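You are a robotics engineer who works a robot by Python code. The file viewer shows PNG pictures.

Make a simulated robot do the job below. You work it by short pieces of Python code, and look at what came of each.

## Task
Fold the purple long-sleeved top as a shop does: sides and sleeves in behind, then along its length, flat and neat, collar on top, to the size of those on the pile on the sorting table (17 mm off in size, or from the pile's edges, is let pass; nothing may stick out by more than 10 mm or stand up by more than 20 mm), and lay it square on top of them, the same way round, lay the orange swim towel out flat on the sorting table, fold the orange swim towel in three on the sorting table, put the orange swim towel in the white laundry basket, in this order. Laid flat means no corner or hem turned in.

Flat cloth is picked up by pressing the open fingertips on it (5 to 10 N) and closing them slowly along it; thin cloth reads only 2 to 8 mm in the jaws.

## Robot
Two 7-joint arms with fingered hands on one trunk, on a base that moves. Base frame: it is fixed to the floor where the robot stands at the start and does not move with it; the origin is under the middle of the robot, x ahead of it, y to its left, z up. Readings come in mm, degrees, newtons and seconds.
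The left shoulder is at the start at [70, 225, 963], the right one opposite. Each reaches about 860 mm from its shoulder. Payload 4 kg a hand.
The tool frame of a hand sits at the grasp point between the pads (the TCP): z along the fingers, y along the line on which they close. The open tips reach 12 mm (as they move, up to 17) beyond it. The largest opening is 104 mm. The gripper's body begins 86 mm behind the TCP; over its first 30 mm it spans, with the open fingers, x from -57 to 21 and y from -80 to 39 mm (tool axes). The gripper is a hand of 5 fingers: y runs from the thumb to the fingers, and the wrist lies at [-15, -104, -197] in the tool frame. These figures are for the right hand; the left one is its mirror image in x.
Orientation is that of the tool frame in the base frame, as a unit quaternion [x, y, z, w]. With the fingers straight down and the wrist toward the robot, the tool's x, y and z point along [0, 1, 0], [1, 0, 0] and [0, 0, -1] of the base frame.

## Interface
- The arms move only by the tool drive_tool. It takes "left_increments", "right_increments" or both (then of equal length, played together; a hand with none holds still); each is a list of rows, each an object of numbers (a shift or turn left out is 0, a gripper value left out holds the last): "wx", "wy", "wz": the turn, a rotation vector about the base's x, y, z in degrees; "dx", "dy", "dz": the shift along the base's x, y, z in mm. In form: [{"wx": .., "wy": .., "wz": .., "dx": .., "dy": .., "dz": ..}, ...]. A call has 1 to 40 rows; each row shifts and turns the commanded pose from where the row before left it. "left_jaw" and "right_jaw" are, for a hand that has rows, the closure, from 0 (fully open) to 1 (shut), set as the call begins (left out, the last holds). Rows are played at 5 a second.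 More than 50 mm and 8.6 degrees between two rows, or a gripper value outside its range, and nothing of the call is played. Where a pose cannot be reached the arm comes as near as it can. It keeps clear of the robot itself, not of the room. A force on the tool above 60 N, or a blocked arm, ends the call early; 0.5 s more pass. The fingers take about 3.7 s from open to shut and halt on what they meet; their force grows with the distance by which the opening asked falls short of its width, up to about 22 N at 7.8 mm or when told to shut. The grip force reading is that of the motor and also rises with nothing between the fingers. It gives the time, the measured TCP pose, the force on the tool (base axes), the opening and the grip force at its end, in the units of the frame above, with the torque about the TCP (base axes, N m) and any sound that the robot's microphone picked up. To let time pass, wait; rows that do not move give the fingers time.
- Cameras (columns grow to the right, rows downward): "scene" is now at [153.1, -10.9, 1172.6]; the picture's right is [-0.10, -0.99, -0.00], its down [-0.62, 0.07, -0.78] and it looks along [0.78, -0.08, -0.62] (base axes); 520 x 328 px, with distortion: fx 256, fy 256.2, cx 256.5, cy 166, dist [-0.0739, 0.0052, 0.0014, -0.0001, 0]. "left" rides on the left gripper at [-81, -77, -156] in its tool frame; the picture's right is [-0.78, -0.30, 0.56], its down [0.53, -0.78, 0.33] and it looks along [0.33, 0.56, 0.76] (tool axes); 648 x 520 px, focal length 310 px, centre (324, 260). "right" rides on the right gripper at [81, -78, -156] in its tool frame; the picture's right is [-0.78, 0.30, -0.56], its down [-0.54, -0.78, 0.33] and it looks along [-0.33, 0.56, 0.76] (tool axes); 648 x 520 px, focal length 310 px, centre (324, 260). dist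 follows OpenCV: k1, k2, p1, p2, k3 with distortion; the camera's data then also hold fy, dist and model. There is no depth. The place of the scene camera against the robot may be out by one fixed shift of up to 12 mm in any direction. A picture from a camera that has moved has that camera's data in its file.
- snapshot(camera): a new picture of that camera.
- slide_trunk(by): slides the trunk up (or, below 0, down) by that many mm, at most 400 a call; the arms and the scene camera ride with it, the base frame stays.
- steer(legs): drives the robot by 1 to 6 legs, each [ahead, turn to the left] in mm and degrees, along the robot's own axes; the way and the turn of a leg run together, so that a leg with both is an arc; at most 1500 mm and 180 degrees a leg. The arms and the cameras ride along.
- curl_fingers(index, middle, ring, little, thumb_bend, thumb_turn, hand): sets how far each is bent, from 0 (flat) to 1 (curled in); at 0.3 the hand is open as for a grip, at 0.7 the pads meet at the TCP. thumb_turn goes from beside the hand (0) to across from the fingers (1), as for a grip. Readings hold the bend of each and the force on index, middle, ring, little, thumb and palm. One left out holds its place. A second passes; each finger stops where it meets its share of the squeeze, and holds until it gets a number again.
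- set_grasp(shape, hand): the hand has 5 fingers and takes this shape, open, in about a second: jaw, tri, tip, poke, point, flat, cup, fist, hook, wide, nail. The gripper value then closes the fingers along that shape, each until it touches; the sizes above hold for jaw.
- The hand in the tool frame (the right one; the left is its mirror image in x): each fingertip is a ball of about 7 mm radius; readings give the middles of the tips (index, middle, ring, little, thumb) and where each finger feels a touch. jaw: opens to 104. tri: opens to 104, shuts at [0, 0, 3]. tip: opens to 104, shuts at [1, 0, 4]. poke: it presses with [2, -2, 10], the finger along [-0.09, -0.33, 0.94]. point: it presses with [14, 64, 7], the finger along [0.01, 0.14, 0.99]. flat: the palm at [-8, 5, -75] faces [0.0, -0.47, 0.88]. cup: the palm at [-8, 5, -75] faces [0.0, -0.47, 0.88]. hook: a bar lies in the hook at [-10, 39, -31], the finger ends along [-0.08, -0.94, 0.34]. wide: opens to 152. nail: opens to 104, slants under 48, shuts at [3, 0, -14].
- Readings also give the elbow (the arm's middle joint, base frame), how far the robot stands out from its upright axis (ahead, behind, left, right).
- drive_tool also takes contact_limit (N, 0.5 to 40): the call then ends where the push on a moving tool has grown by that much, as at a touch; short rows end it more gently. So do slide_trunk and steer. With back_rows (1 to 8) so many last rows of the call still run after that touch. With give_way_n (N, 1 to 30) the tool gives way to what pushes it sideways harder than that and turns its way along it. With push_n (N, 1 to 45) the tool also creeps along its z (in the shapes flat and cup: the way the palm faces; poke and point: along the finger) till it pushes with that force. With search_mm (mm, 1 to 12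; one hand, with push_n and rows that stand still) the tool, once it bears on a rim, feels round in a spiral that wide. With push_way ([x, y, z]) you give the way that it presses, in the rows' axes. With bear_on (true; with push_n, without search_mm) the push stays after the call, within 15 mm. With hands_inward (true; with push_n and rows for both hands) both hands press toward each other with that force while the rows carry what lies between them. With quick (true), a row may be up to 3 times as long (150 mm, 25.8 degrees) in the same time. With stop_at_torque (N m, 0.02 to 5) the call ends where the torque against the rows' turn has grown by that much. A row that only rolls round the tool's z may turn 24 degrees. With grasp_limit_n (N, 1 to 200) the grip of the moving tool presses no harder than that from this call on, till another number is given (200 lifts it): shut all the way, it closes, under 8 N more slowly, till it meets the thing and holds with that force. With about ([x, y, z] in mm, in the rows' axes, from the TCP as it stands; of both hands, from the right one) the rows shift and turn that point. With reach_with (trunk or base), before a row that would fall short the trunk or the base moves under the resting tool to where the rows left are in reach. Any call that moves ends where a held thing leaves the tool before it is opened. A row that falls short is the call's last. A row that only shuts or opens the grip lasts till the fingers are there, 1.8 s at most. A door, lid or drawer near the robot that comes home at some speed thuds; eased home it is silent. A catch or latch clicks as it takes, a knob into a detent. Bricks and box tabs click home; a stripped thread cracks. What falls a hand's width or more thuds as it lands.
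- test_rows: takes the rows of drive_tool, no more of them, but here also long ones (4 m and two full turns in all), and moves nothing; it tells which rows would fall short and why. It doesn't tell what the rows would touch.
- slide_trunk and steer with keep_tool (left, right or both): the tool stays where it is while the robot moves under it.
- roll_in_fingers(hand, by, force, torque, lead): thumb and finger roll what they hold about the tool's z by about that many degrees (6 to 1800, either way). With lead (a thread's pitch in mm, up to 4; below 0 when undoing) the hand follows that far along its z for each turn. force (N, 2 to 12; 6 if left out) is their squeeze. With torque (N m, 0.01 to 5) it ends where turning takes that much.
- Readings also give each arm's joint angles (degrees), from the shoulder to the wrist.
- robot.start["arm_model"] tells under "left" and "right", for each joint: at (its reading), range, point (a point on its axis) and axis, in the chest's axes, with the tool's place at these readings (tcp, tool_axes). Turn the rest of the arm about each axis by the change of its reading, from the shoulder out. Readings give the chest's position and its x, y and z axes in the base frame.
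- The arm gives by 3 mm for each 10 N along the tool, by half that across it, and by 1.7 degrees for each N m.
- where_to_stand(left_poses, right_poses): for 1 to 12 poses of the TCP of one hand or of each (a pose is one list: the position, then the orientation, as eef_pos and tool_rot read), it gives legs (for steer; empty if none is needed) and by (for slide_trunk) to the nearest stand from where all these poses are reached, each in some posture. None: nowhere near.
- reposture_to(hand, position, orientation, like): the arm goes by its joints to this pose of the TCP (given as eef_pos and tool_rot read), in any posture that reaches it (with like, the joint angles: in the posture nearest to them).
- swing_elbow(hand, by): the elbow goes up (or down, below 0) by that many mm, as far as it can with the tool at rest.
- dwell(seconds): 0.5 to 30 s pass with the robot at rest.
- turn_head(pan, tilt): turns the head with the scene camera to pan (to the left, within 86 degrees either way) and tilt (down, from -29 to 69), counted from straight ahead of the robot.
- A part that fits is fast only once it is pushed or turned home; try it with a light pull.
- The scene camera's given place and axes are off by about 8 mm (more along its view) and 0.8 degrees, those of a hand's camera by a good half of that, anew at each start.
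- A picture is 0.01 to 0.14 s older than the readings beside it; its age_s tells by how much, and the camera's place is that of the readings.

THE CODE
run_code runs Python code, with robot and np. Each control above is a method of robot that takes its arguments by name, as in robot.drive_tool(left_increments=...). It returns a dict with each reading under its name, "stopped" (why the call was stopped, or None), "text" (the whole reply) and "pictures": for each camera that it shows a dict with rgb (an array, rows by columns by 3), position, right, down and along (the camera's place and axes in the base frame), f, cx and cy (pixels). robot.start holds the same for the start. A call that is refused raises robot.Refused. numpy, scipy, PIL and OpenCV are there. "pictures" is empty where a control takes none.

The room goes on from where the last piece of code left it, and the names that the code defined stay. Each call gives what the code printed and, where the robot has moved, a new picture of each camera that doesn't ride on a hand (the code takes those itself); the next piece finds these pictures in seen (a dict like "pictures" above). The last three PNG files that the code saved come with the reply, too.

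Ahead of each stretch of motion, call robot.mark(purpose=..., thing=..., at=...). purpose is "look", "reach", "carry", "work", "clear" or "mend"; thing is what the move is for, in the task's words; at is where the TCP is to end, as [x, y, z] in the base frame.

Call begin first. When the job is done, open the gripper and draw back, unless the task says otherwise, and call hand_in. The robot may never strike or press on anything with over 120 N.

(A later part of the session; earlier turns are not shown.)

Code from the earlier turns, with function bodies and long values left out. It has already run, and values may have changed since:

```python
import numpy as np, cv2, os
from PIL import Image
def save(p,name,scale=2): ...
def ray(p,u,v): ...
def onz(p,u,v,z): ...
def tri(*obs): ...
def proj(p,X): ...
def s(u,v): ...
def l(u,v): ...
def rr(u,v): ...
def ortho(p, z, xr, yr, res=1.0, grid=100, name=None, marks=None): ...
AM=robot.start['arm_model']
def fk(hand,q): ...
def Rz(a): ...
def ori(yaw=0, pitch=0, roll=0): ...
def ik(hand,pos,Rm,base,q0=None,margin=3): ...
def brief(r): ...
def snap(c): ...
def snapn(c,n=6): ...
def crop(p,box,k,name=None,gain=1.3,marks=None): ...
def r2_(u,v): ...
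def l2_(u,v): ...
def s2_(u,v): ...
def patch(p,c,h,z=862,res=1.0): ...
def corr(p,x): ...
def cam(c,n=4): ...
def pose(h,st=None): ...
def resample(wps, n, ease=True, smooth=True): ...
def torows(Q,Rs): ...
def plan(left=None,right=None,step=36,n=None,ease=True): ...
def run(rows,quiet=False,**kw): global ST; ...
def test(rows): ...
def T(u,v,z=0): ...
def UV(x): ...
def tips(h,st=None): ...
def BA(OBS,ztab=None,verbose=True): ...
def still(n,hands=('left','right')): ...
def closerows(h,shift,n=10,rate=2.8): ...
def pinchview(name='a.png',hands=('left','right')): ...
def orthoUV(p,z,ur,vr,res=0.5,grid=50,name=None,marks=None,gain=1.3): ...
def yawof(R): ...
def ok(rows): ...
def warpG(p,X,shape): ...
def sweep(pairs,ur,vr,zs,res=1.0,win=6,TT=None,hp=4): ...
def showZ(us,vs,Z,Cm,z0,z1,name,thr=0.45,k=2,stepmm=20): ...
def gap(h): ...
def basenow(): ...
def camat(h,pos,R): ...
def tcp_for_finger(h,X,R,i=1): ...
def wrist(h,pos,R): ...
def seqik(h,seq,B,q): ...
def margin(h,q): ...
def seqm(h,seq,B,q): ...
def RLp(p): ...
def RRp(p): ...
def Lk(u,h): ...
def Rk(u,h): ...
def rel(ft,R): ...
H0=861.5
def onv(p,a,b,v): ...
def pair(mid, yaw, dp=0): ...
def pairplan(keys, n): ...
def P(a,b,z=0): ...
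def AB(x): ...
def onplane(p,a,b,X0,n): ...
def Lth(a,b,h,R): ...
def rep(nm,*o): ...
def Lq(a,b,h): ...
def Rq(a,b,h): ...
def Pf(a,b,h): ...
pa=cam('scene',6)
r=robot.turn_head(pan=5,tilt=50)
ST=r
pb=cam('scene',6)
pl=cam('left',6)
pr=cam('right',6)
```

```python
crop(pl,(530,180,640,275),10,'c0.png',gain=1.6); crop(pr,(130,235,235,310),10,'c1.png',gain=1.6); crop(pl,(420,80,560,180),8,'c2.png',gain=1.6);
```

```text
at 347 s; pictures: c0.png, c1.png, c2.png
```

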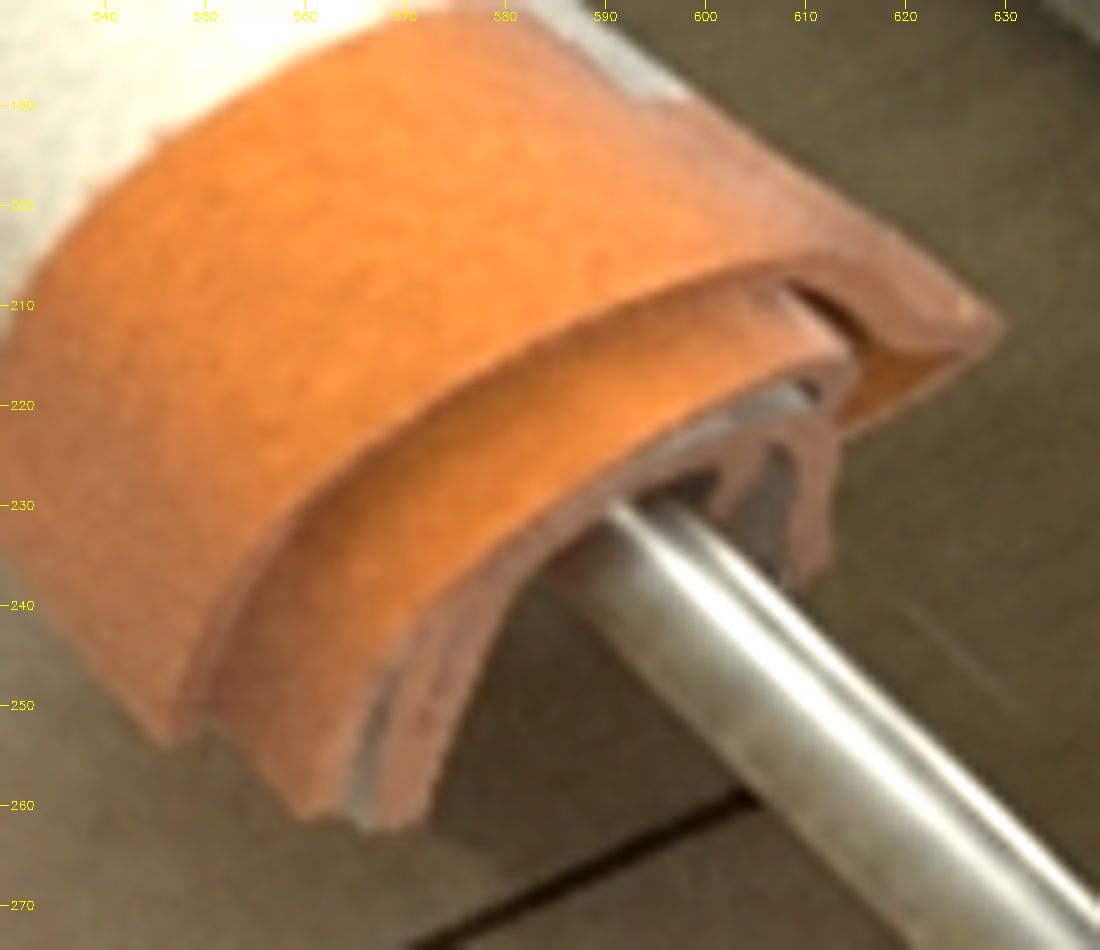

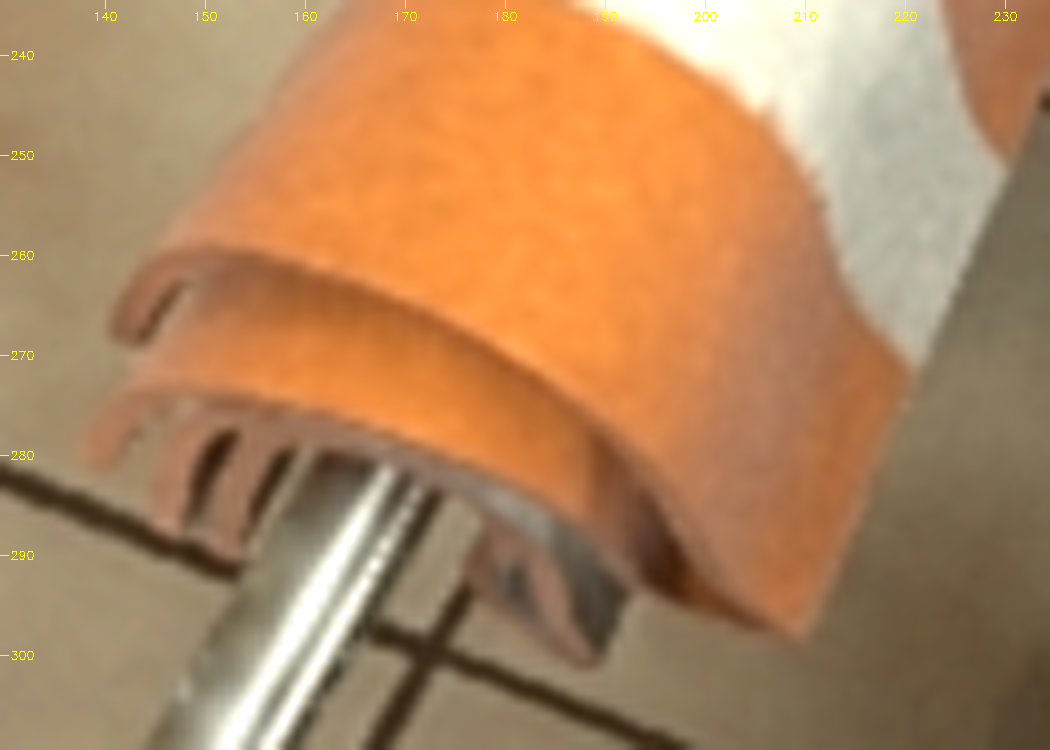

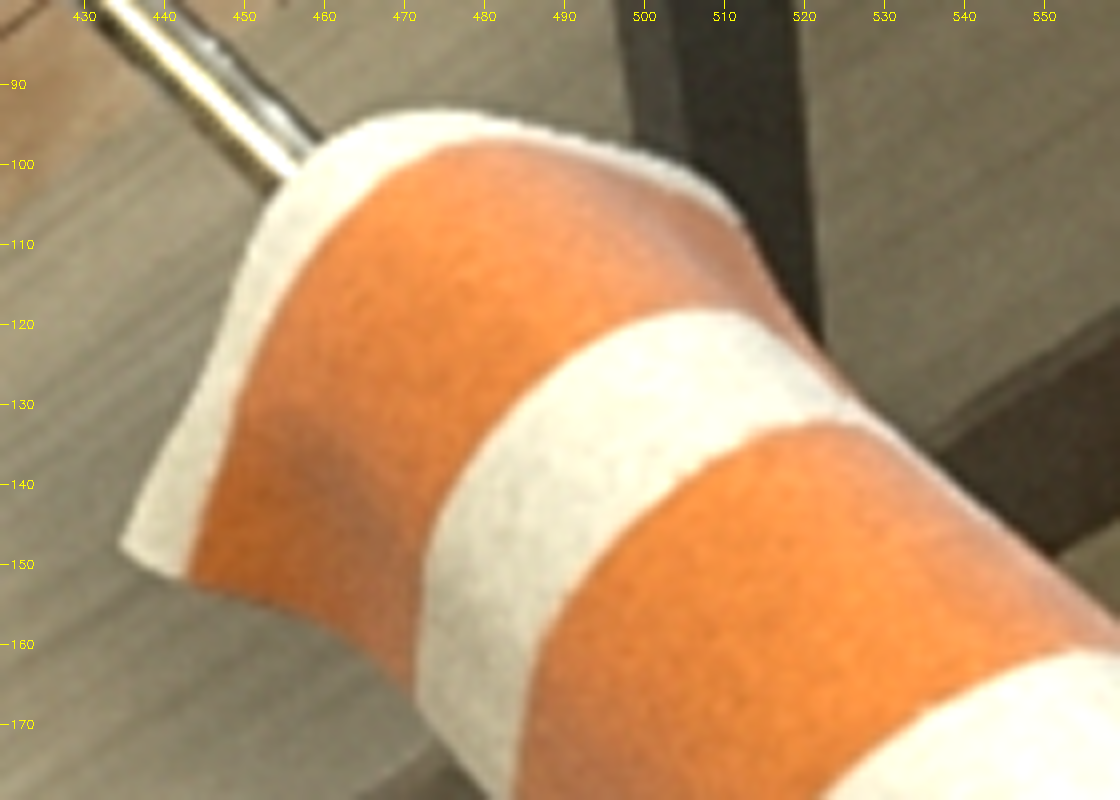

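```python
rep('rail near corner',(pr,101,408),(pb,208,258))
rep('rail far corner',(pr,285,91),(pl,426,67),(pa,202,179))
rep('L1 free corner',(pl,546.5,253.5),(pr,141.5,268),(pb,207.5,208))
rep('L2 free corner',(pl,560.5,261),(pr,139,281),(pb,207.7,211))
rep('L3 free corner',(pl,567,262),(pr,147,288))
rep('L4 free corner',(pl,571,261),(pr,152,291))
rep('L12 fold corner',(pl,629,212),(pr,209,298),(pb,239.5,210.5),(pa,199,281))
rep('L34 fold corner',(pl,611,237),(pr,188,301),(pb,230.5,215.5),(pa,191.5,287.5))
rep('far free corner',(pl,435,147.5),(pr,209,134),(pb,216.7,144),(pa,176.7,215))
rep('far fold corner',(pl,511,106),(pr,274,174),(pa,211,216))
rep('table FL',(pr,185,500),(pb,250,274))
rep('table BL',(pr,353.5,86),(pl,470,-5) if False else (robot.start['pictures']['scene'],147,69))
```

```text
rail near corner [-1335.   -48.] -64.0 [1.9, 1.9]
rail far corner [-1292.   514.] -56.0 [1.9, 2.0, 2.9]
L1 free corner [-1368.   115.] -102.0 [2.4, 2.0, 3.6]
L2 free corner [-1363.    97.] -92.0 [0.3, 1.2, 1.4]
L3 free corner [-1353.    97.] -115.0 [0.1, 0.1]
L4 free corner [-1346.    98.] -124.0 [0.3, 0.3]
L12 fold corner [-1274.   105.] -95.0 [2.8, 2.3, 1.8, 3.1]
L34 fold corner [-1299.    96.] -114.0 [0.8, 2.1, 2.4, 1.5]
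far free corner [-1375.   364.] -89.0 [5.2, 1.4, 3.1, 3.0]
far fold corner [-1252.   344.] -86.0 [3.9, 5.2, 1.4]
table FL [-1230.  -100.] -3.0 [0.9, 0.9]
table BL [-1177.   581.] -17.0 [1.7, 1.7]
at 347 s; pictures: none, as the robot has not moved
```

```python
def rb(nm,*obs):
    X=tri(*obs); X=X[0] if isinstance(X,tuple) else X
    er=[round(float(np.linalg.norm(proj(p_,np.array([X]))[0][0]-np.array([u_,v_]))),1) for p_,u_,v_ in obs]
    print(nm,np.round(X),er); return X
rb('rail near corner',(pr,101,408),(pb,208,258))
rb('rail far corner',(pr,285,91),(pl,426,67))
rb('L1 free corner',(pl,546.5,253.5),(pr,141.5,268))
rb('L2 free corner',(pl,560.5,261),(pr,139,281))
rb('L3 free corner',(pl,567,262),(pr,147,288))
rb('L4 free corner',(pl,571,261),(pr,152,291))
rb('L12 fold corner',(pl,629,212),(pr,209,298))
rb('L34 fold corner',(pl,611,237),(pr,188,301))
rb('far free corner',(pl,435,147.5),(pr,209,134))
rb('far fold corner',(pl,511,106),(pr,274,174))
rb('table FL',(pr,185,500),(pb,250,274))
print(onz(pr,185,500,H0),onz(pr,353.5,86,H0),onz(pb,250,274,H0))
```

```text
rail near corner [609. 450. 797.] [2.2, 0.8]
rail far corner [1180.  436.  798.] [0.3, 0.3]
L1 free corner [770. 491. 767.] [0.4, 0.3]
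L2 free corner [753. 486. 768.] [0.3, 0.3]
L3 free corner [753. 476. 746.] [0.1, 0.1]
L4 free corner [754. 469. 737.] [0.3, 0.2]
L12 fold corner [766. 397. 771.] [0.2, 0.1]
L34 fold corner [757. 420. 746.] [0.5, 0.4]
far free corner [1021.  511.  774.] [1.3, 1.4]
far fold corner [1004.  389.  777.] [2.8, 2.6]
table FL [563. 343. 858.] [1.1, 0.4]
[564.4 342.6 861.5] [1221.5  328.8  861.5] [561.8 343.4 861.5]
at 347 s; pictures: none, as the robot has not moved
```

```python
def planeview(p,X0,eu,ev,ur,vr,res=0.25,grid=20,gain=1.5):
    us=np.arange(ur[0],ur[1],res); vs=np.arange(vr[1],vr[0],-res)
    V,U=np.meshgrid(vs,us,indexing='ij')
    Pn=np.array(X0,float)+U.ravel()[:,None]*np.array(eu,float)+V.ravel()[:,None]*np.array(ev,float)
    uv,zz=proj(p,Pn)
    im=cv2.remap(np.clip(np.asarray(p['rgb'],float)*gain,0,255).astype(np.uint8),uv[:,0].reshape(U.shape).astype(np.float32),uv[:,1].reshape(U.shape).astype(np.float32),cv2.INTER_CUBIC)
    ov=im.copy()
    for g in np.arange(np.ceil(ur[0]/grid)*grid,ur[1],grid):
        c=int((g-ur[0])/res); cv2.line(ov,(c,0),(c,im.shape[0]),(255,255,255),1)
    for g in np.arange(np.ceil(vr[0]/grid)*grid,vr[1],grid):
        c=int((vr[1]-g)/res); cv2.line(ov,(0,c),(im.shape[1],c),(255,255,255),1)
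    im=cv2.addWeighted(im,.75,ov,.25,0)
    for g in np.arange(np.ceil(ur[0]/grid)*grid,ur[1],grid):
        c=int((g-ur[0])/res); cv2.putText(im,str(int(abs(g))),(c+2,12),0,.4,(0,255,255),1)
    for g in np.arange(np.ceil(vr[0]/grid)*grid,vr[1],grid):
        c=int((vr[1]-g)/res); cv2.putText(im,str(int(g)),(2,c-2),0,.4,(255,255,0),1)
    return im
ims=[np.hstack([planeview(p_,(x_,0,0),(0,-1,0),(0,0,1),(-520,-375),(720,860)) for p_ in (pl,pr)]) for x_ in (768,754)]
Image.fromarray(np.vstack(ims)).save('c0.png')
```

```text
at 347 s; pictures: c0.png
```

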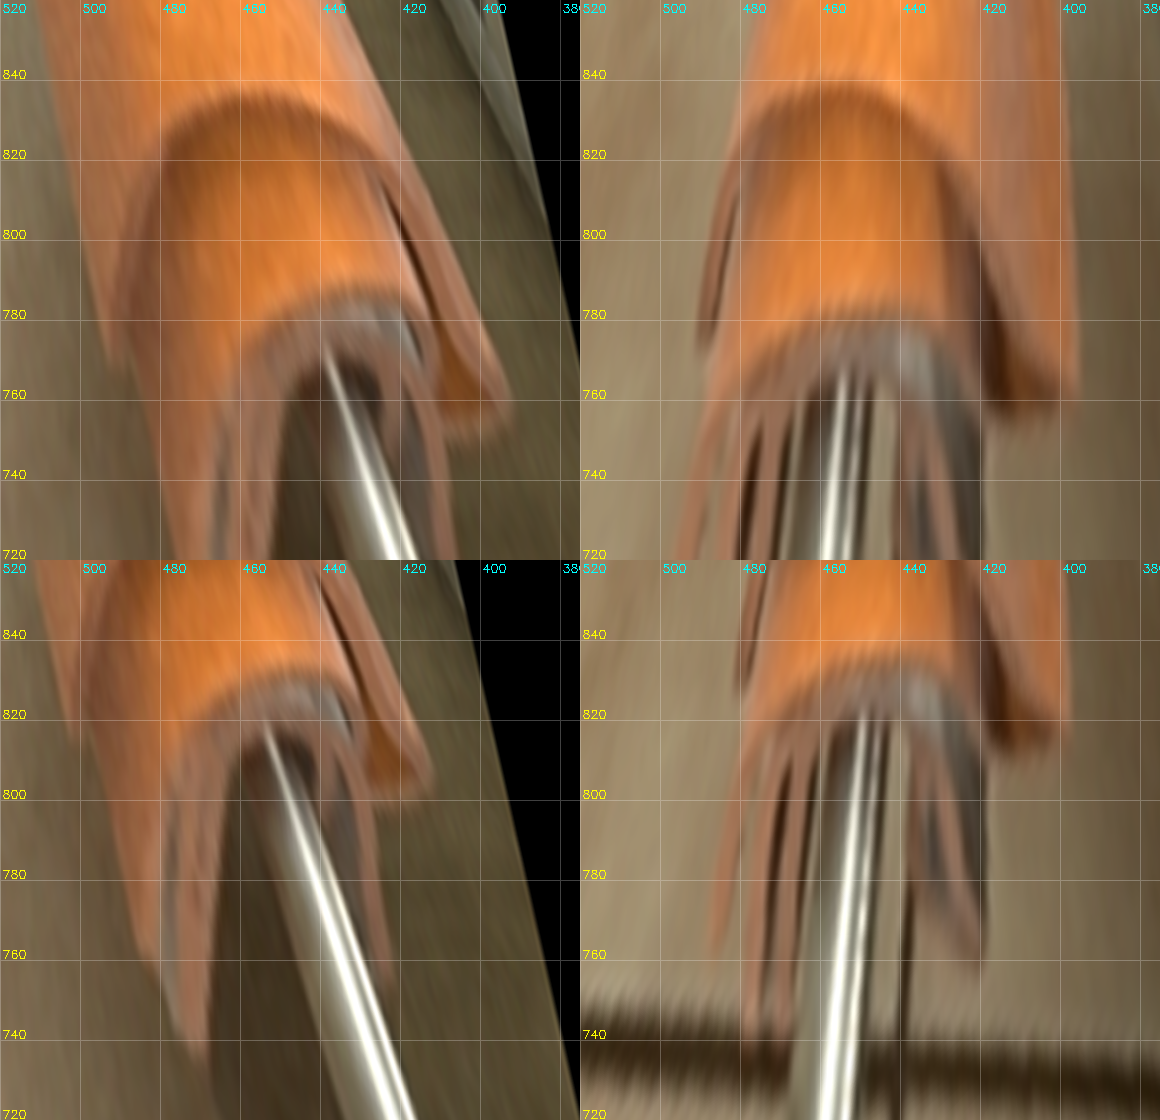

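```python
print(np.array(AM['left']['range']))
B=basenow(); print(B)
for ro in (-90,90): print(ro,np.round(ori(0,0,ro),2))
```

```text
[[ -66.  170.]
 [ -23.  147.]
 [-147.  147.]
 [   2.  144.]
 [-164.  164.]
 [-115.  115.]
 [-172.  172.]]
(263.8, 298.5, -0.2, 1206.9)
-90 [[ 0.  1.  0.]
 [ 0.  0. -1.]
 [-1.  0. -0.]]
90 [[ 0.  1.  0.]
 [ 0.  0.  1.]
 [ 1.  0. -0.]]
at 347 s; pictures: none, as the robot has not moved
```

```python
qL=np.array(ST['left_joint angles']); qR=np.array(ST['right_joint angles'])
for cz in (1207,1100):
  Bq=(B[0],B[1],B[2],cz)
  seq=[('m1',(760,640,950),ori(0,0,-45)),('pre',(803,540,797),ori(0,0,-90)),('pin',(803,480,797),ori(0,0,-90)),('up1',(803,490,950),ori(0,0,-80)),('up2',(800,450,1200),ori(0,0,-70)),('up3',(780,400,1450),ori(0,20,-60))]
  print(cz,seqm('left',seq,Bq,qL))
  q=qL
  for nm,p_,R_ in seq:
    q,e,ea=ik('left',p_,R_,Bq,q); print(nm,np.round(q))
# where is the rail exactly near the pinch: side edges in both hand cameras
crop(pl,(560,200,648,310),8,'c0.png',marks=[(x_,450-(x_-609)*14/571,797.5) for x_ in (680,700,720,740,753)]);
crop(pr,(90,260,200,420),6,'c1.png',marks=[(x_,450-(x_-609)*14/571,797.5) for x_ in (620,650,680,700,720,740,753)]);
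```

```text
1207 [('m1', 0, 26, 101, -7), ('pre', 0, 3, 48, -37), ('pin', 0, 4, 57, -38), ('up1', 0, 7, 94, -18), ('up2', 0, 30, 114, 62), ('up3', 0, 42, 102, 73)]
m1 [ 58.  86. -79. 101. 138. -28.  -8.]
pre [ 20.  37. -36.  49. 161. -61. -37.]
pin [ 18.  34. -37.  57. 160. -52. -38.]
up1 [ 23.  59. -43.  94. 157. -27. -18.]
up2 [ 62.  68. -47. 114. 102. -36.  63.]
up3 [102.  49. -48. 102.  89. -59.  74.]
1100 [('m1', 0, 38, 105, 12), ('pre', 0, 3, 76, -25), ('pin', 0, 5, 82, -25), ('up1', 0, 14, 105, 2), ('up2', 0, 36, 107, 70), ('up3', 0, 49, 81, 67)]
m1 [ 76.  91. -79. 106. 126. -40.  13.]
pre [ 15.  50. -31.  76. 161. -47. -25.]
pin [ 15.  46. -34.  83. 159. -38. -25.]
up1 [ 34.  69. -46. 105. 150. -23.   3.]
up2 [ 82.  64. -51. 108. 105. -48.  70.]
up3 [119.  40. -54.  82.  96. -66.  67.]
at 347 s; pictures: c0.png, c1.png
```

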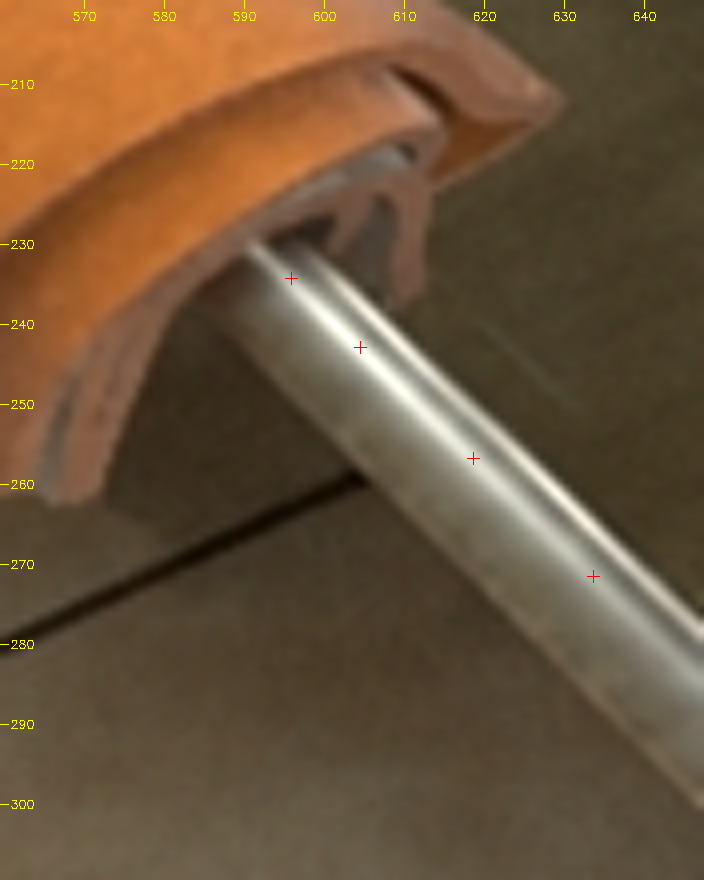

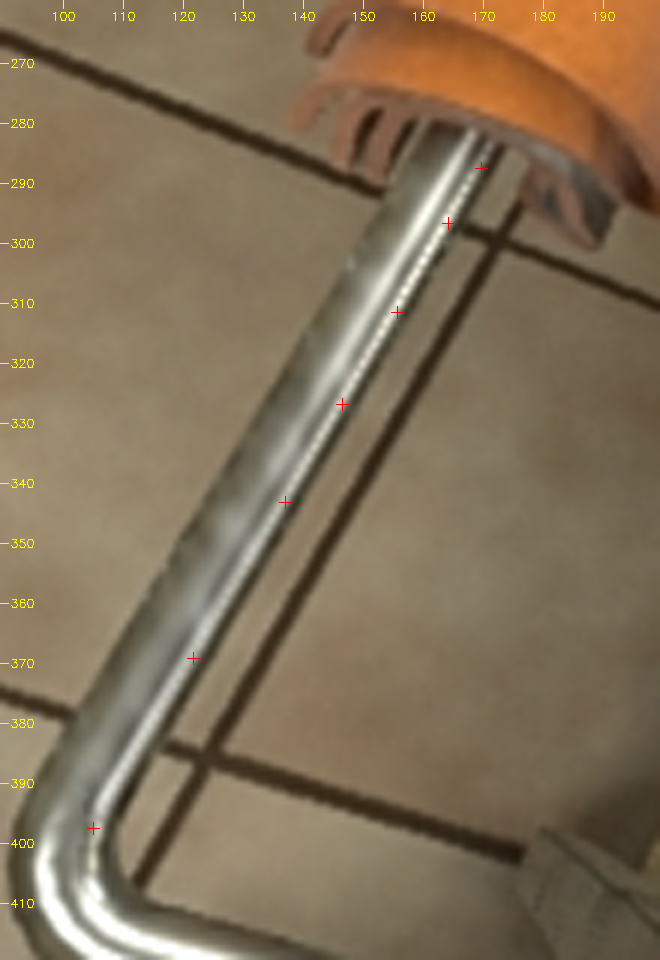

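```python
def plane2(p,a,b):
    o,d1=ray(p,*a); _,d2=ray(p,*b); n=np.cross(d1,d2); n/=np.linalg.norm(n); return n,n@o
n1,c1=plane2(pl,(647.5,289),(606,249)); n2,c2=plane2(pr,(162,290),(114.7,370))
n1b,c1b=plane2(pl,(432,80),(454.5,100.5))
for x_ in (650,750,800):
    print(x_,np.linalg.solve(np.array([n1[1:],n2[1:]]),np.array([c1-n1[0]*x_,c2-n2[0]*x_])))
RA=ori(-1.4,0,-90)
rows=plan(left=[((770,640,930),ori(0,0,-50)),((803,545,797),RA)],step=34)
print(len(rows['left_increments'])); t=robot.test_rows(**rows); print(t['text'][:600])
rows_=plan(left=[((770,640,930),ori(0,0,-50)),((803,545,797),RA),((803,480,797),RA)],step=34); print(robot.test_rows(**rows_)['text'][:600])
```

```text
650 [454.  806.9]
750 [452.3 804.4]
800 [451.4 803.1]
15
every row is in reach
left fingertips at the last pose, as now bent (base frame): [[833.0, 540.0, 803.0], [834.0, 540.0, 786.0], [834.0, 544.0, 769.0], [836.0, 556.0, 754.0], [772.0, 542.0, 797.0]]
every row is in reach
left fingertips at the last pose, as now bent (base frame): [[832.0, 475.0, 803.0], [833.0, 475.0, 786.0], [834.0, 479.0, 769.0], [836.0, 491.0, 754.0], [771.0, 477.0, 797.0]]
at 347 s; pictures: scene
```

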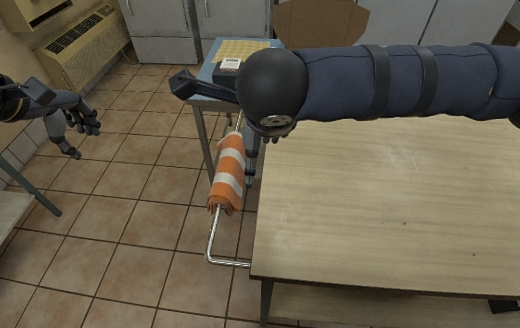

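```python
robot.mark(purpose='reach',thing='orange swim towel',at=[803,535,800])
rows=plan(left=[((770,640,930),ori(0,0,-50)),((803,535,800),RA)],step=34)
if ok(rows): run(rows,left_jaw=0.6)
pl2=cam('left',6); pr2=cam('right',6); save(pl2,'l.png',2); print(np.round(tips('left')))
crop(pr2,(20,180,280,380),4,'c1.png',marks=list(tips('left')));
```

```text
t 350.7 stop None base [258.9, 300.2, -0.2] chest [263.8, 298.2, 1207.0]
  left [802.7 534.6 799.8] [-0.506, -0.493, 0.506, -0.495] F [ 4.5  2.9 -5. ] w 42.0 gf 0.1 ff [0.0, 0.0, 0.0, 0.0, 0.0, 0.0] q [19, 34, -29, 49, 152, -63, -34]
  right [ 709.1  342.8 1058.5] [0.736, 0.674, 0.006, -0.066] F [1.4 1.7 0.9] w 103.6 gf 0.0 ff [0.1, 0.0, 0.0, 0.0, 0.0, 0.1] q [100, 15, -89, 115, 68, -93, 106]
[[831. 530. 806.]
 [830. 529. 789.]
 [831. 534. 772.]
 [833. 547. 756.]
 [774. 532. 800.]]
at 351 s; pictures: scene, l.png, c1.png
```

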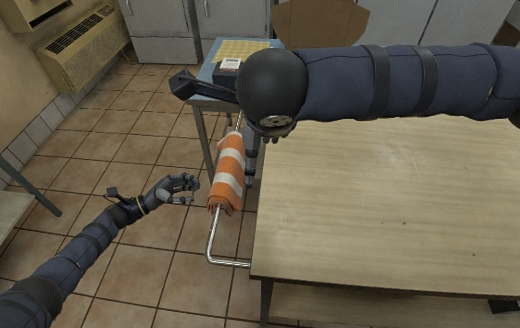

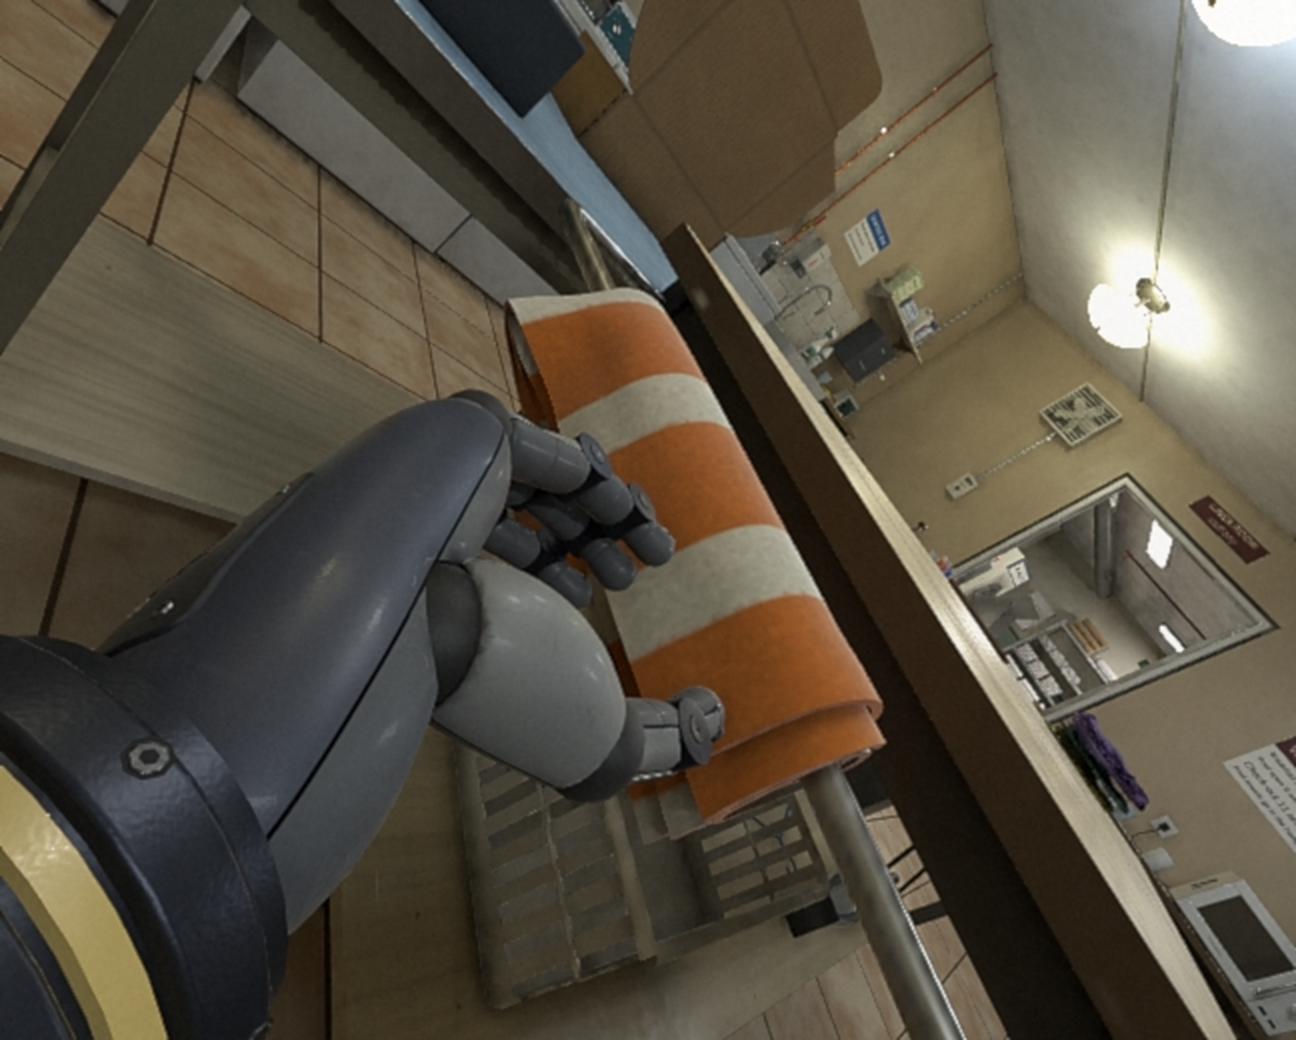

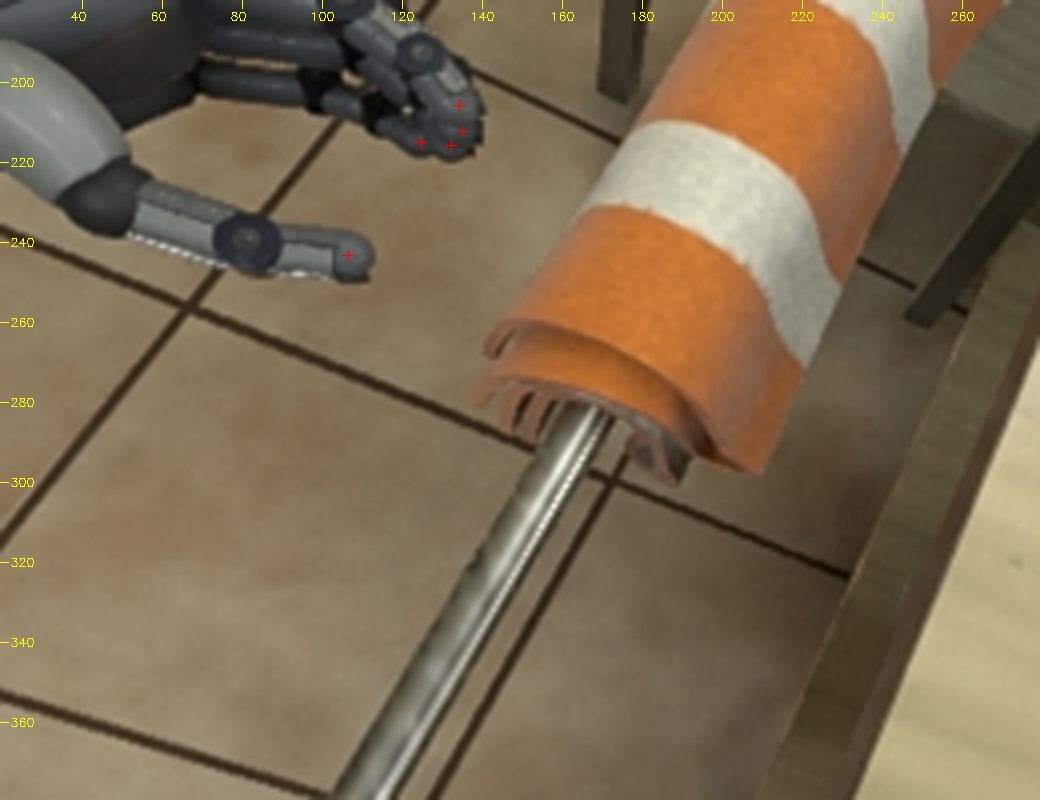

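```python
n3,c3=plane2(pl2,(411.5,392),(465,516))
for x_ in (700,750,800):
    print(x_,np.linalg.solve(np.array([n3[1:],n2[1:]]),np.array([c3-n3[0]*x_,c2-n2[0]*x_])))
im=planeview(pl2,(0,487,0),(-1,0,0),(0,0,1),(-900,-700),(710,860),res=0.25,grid=10)
im2=planeview(pl2,(0,452,0),(-1,0,0),(0,0,1),(-900,-700),(760,860),res=0.25,grid=10)
Image.fromarray(np.vstack([im,im2])).save('c0.png')
rb('L2 corner',(pl2,351.5,410.5),(pr2,139,281))
```

```text
700 [453.6 800.5]
750 [452.6 801.3]
800 [451.5 802. ]
L2 corner [753. 486. 766.] [1.1, 0.6]
at 351 s; pictures: c0.png
```

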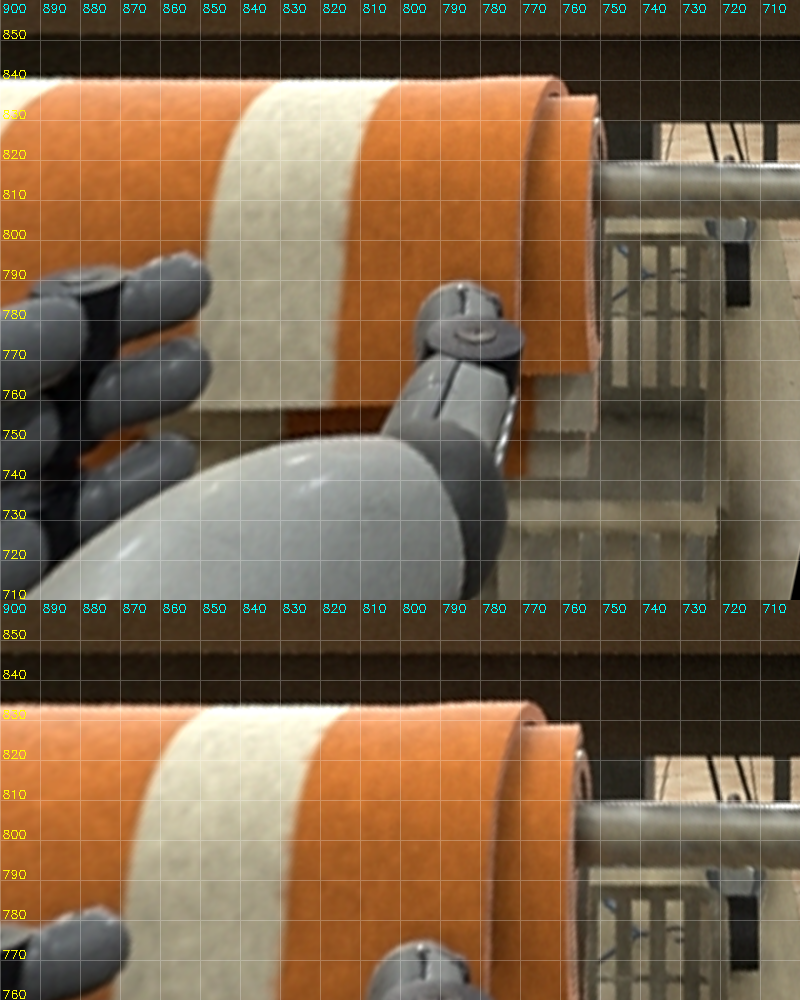

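```python
robot.mark(purpose='reach',thing='orange swim towel',at=[809,482,796])
rows=plan(left=[((809,510,796),RA),((809,494,796),RA)],step=10)
if ok(rows): run(rows)
r=run({'left_increments':[dict(dy=-3),dict(dy=-3),dict(dy=-2)]+[dict(dx=0)]*4},push_n=7)
print(np.round(tips('left')))
pl3=cam('left',4); pr3=cam('right',4)
a=crop(pl3,(260,220,480,440),4,gain=1.4); b=crop(pr3,(90,180,250,356),5,gain=1.4)
Image.fromarray(np.hstack([a,b])).save('c0.png')
```

```text
t 352.1 stop None base [258.9, 300.2, -0.2] chest [263.8, 298.3, 1206.5]
  left [809.4 494.1 796.1] [-0.506, -0.493, 0.506, -0.495] F [ 2.3  2.1 -6.4] w 42.0 gf 0.1 ff [0.0, 0.1, 0.0, 0.0, 0.1, 0.1] q [17, 28, -22, 52, 142, -60, -30]
  right [ 709.1  342.8 1058.5] [0.736, 0.674, 0.006, -0.066] F [0.9 1.8 1.1] w 103.6 gf 0.1 ff [0.0, 0.1, 0.0, 0.0, 0.0, 0.0] q [100, 15, -89, 115, 68, -93, 106]
t 354.0 stop None base [258.9, 300.2, -0.2] chest [263.9, 298.8, 1206.5]
  left [809.4 483.  795.9] [-0.506, -0.493, 0.506, -0.495] F [ 3.5  5.5 -6. ] w 39.6 gf 0.1 ff [0.0, 0.0, 0.1, 0.0, 0.0, 0.0] q [16, 27, -22, 54, 142, -59, -30]
  right [ 709.1  343.3 1058.6] [0.736, 0.674, 0.006, -0.066] F [0.9 1.9 1.2] w 103.6 gf 0.0 ff [0.0, 0.0, 0.0, 0.0, 0.0, 0.0] q [100, 15, -89, 115, 68, -93, 106]
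[[837. 478. 802.]
 [837. 478. 785.]
 [837. 483. 768.]
 [840. 495. 753.]
 [780. 479. 797.]]
at 354 s; pictures: scene, c0.png
```

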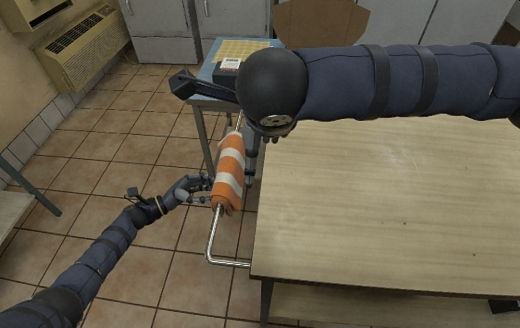

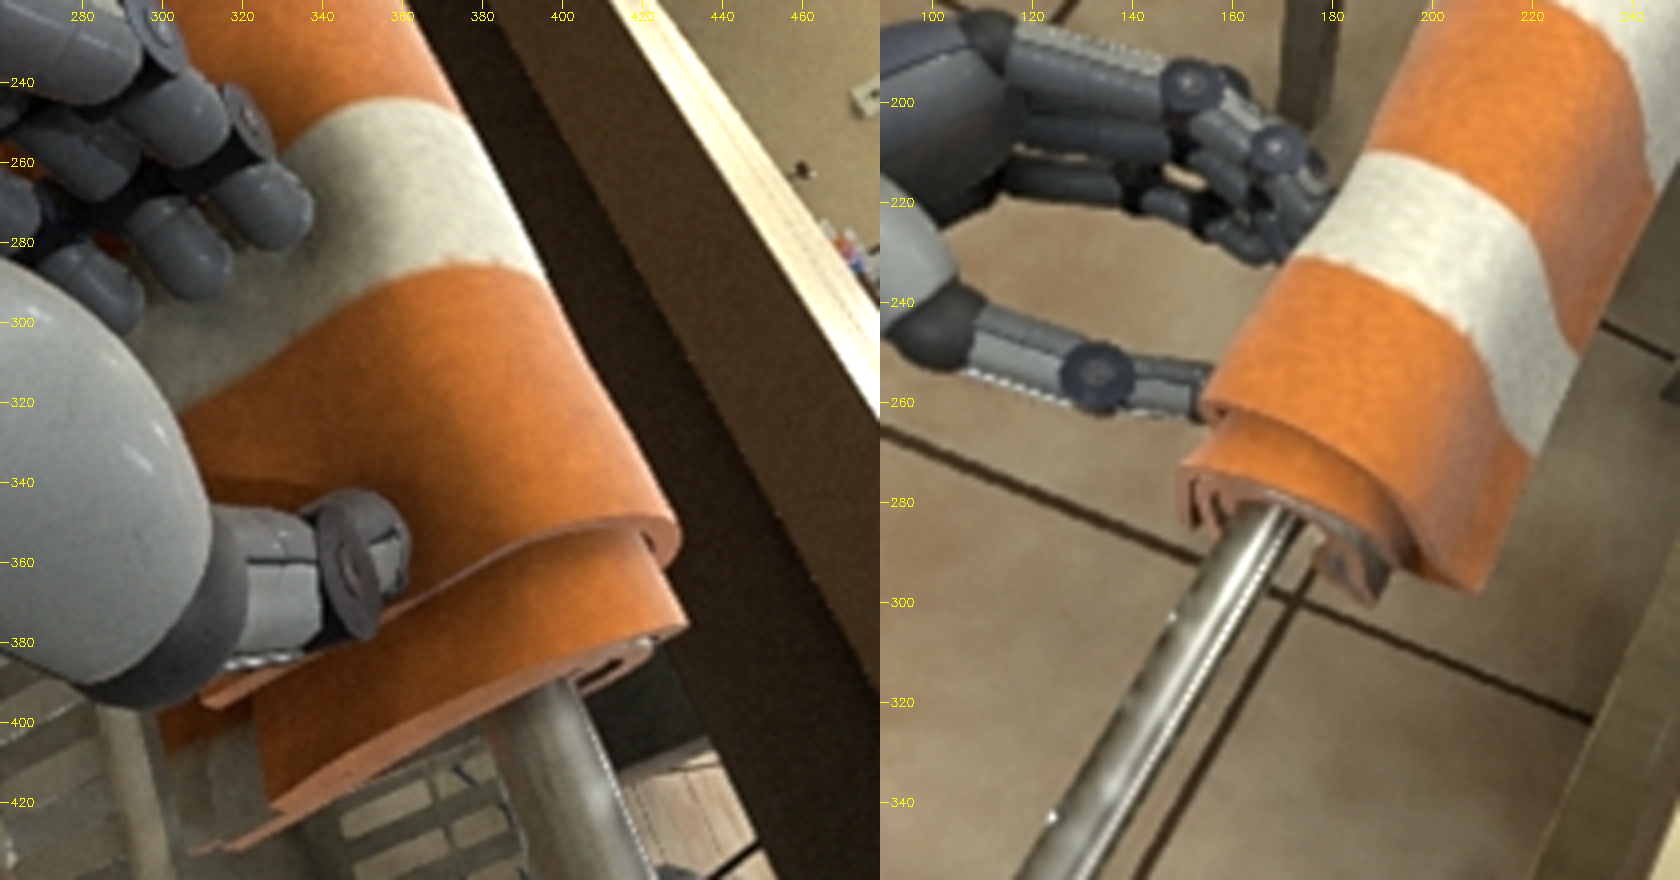

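```python
robot.mark(purpose='work',thing='orange swim towel',at=[821,483,796])
r=run({'left_increments':closerows('left',12,n=10,rate=1.7)},left_jaw=1.0)
print(gap('left'),np.round(tips('left')))
pl3=cam('left',4); pr3=cam('right',4)
a=crop(pl3,(260,220,480,440),4,gain=1.4); b=crop(pr3,(90,180,250,356),5,gain=1.4)
Image.fromarray(np.hstack([a,b])).save('c0.png')
```

```text
t 356.4 stop None base [258.9, 300.2, -0.2] chest [263.7, 299.4, 1206.5]
  left [820.7 484.1 795.8] [-0.506, -0.493, 0.506, -0.495] F [ 3.6  7.4 -4.3] w 0.0 gf 22.0 ff [0.0, 0.0, 0.0, 0.0, 0.0, 0.0] q [19, 26, -22, 50, 141, -60, -30]
  right [ 709.   343.9 1058.6] [0.736, 0.674, 0.006, -0.066] F [1.  2.1 1.1] w 103.6 gf 0.1 ff [0.0, 0.0, 0.1, 0.0, 0.0, 0.0] q [100, 15, -89, 115, 68, -93, 106]
19.6 [[822. 480. 803.]
 [825. 480. 785.]
 [821. 484. 768.]
 [823. 496. 754.]
 [805. 481. 796.]]
at 357 s; pictures: scene, c0.png
```

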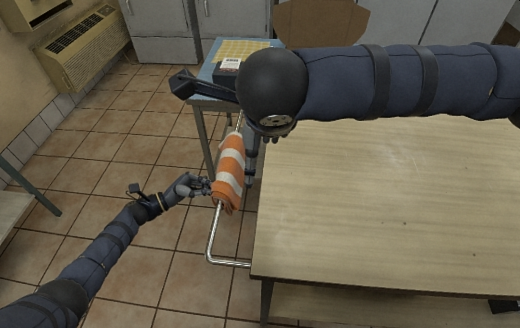

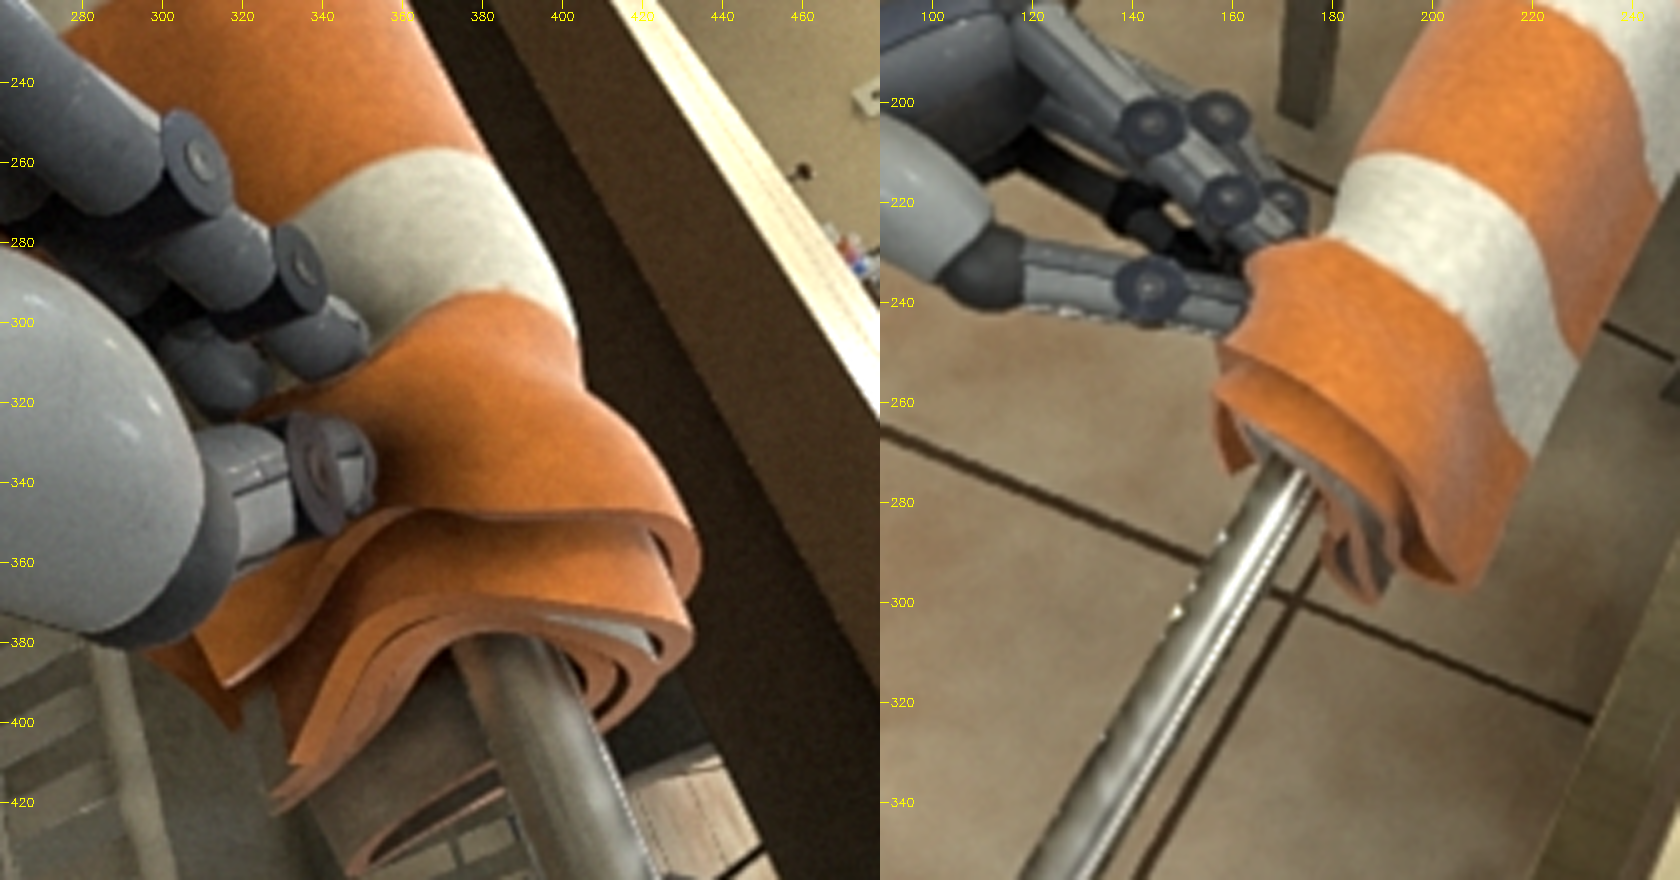

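```python
robot.mark(purpose='work',thing='orange swim towel',at=[812,512,815])
rows=plan(left=[((812,512,815),RA)],step=9)
if ok(rows): run(rows)
print(gap('left'),np.round(tips('left')))
pl3=cam('left',4); pr3=cam('right',4)
a=crop(pl3,(260,220,480,440),4,gain=1.4); b=crop(pr3,(90,180,250,356),5,gain=1.4)
Image.fromarray(np.hstack([a,b])).save('c0.png')
```

```text
t 357.8 stop None base [258.9, 300.2, -0.3] chest [263.7, 298.4, 1206.5]
  left [812.1 509.2 815.8] [-0.505, -0.495, 0.507, -0.493] F [ 2.9  0.9 -4.3] w 0.0 gf 21.5 ff [0.0, 0.0, 0.0, 0.0, 0.1, 0.0] q [16, 31, -21, 56, 141, -60, -26]
  right [ 709.   342.8 1058.6] [0.736, 0.674, 0.006, -0.066] F [1.  2.3 1.4] w 103.6 gf 0.0 ff [0.1, 0.1, 0.1, 0.0, 0.1, 0.1] q [100, 15, -89, 115, 68, -93, 106]
14.5 [[813. 505. 822.]
 [814. 505. 803.]
 [812. 509. 788.]
 [814. 521. 774.]
 [800. 506. 813.]]
at 358 s; pictures: scene, c0.png
```

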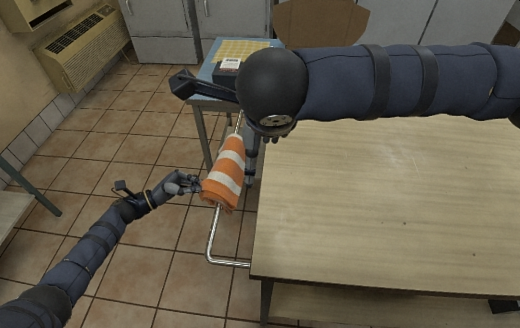

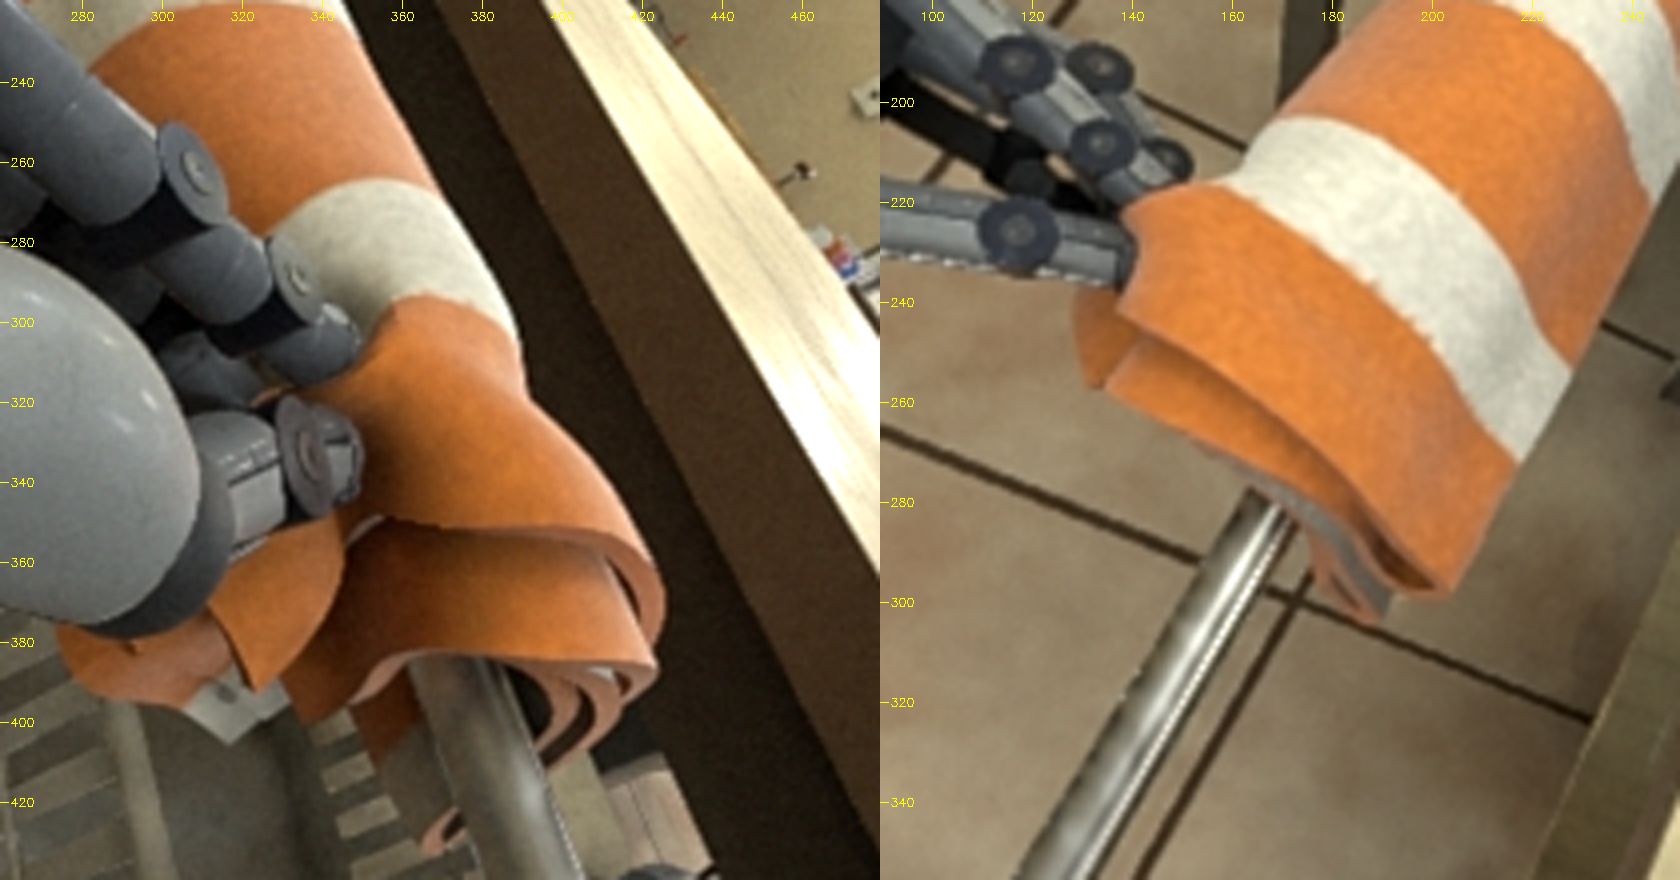

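```python
robot.mark(purpose='work',thing='orange swim towel',at=[812,495,915])
RA2=ori(-1.4,0,-80)
rows=plan(left=[((812,505,860),RA),((812,495,915),RA2)],step=20)
if ok(rows): run(rows)
print(gap('left'),np.round(tips('left')))
pl3=cam('left',4); pr3=cam('right',4); ps3=cam('scene',4)
a=crop(pl3,(220,200,500,480),3,gain=1.4); b=crop(pr3,(50,100,330,380),3,gain=1.4)
Image.fromarray(np.hstack([a,b])).save('c0.png'); crop(ps3,(150,110,290,240),6,'c1.png');
```

```text
t 359.6 stop None base [258.9, 300.2, -0.2] chest [263.9, 298.4, 1206.5]
  left [812.4 494.8 914.8] [0.549, 0.537, -0.459, 0.447] F [ 2.   2.1 -5.9] w 0.0 gf 21.9 ff [0.1, 0.0, 0.0, 0.1, 0.1, 0.0] q [14, 45, -24, 86, 132, -40, -6]
  right [ 709.1  342.9 1058.5] [0.736, 0.674, 0.006, -0.066] F [1.  2.3 1.3] w 103.6 gf 0.0 ff [0.0, 0.1, 0.1, 0.0, 0.1, 0.0] q [100, 15, -89, 115, 68, -93, 106]
14.5 [[813. 490. 920.]
 [814. 493. 902.]
 [813. 500. 888.]
 [815. 514. 876.]
 [800. 492. 912.]]
at 360 s; pictures: scene, c0.png, c1.png
```

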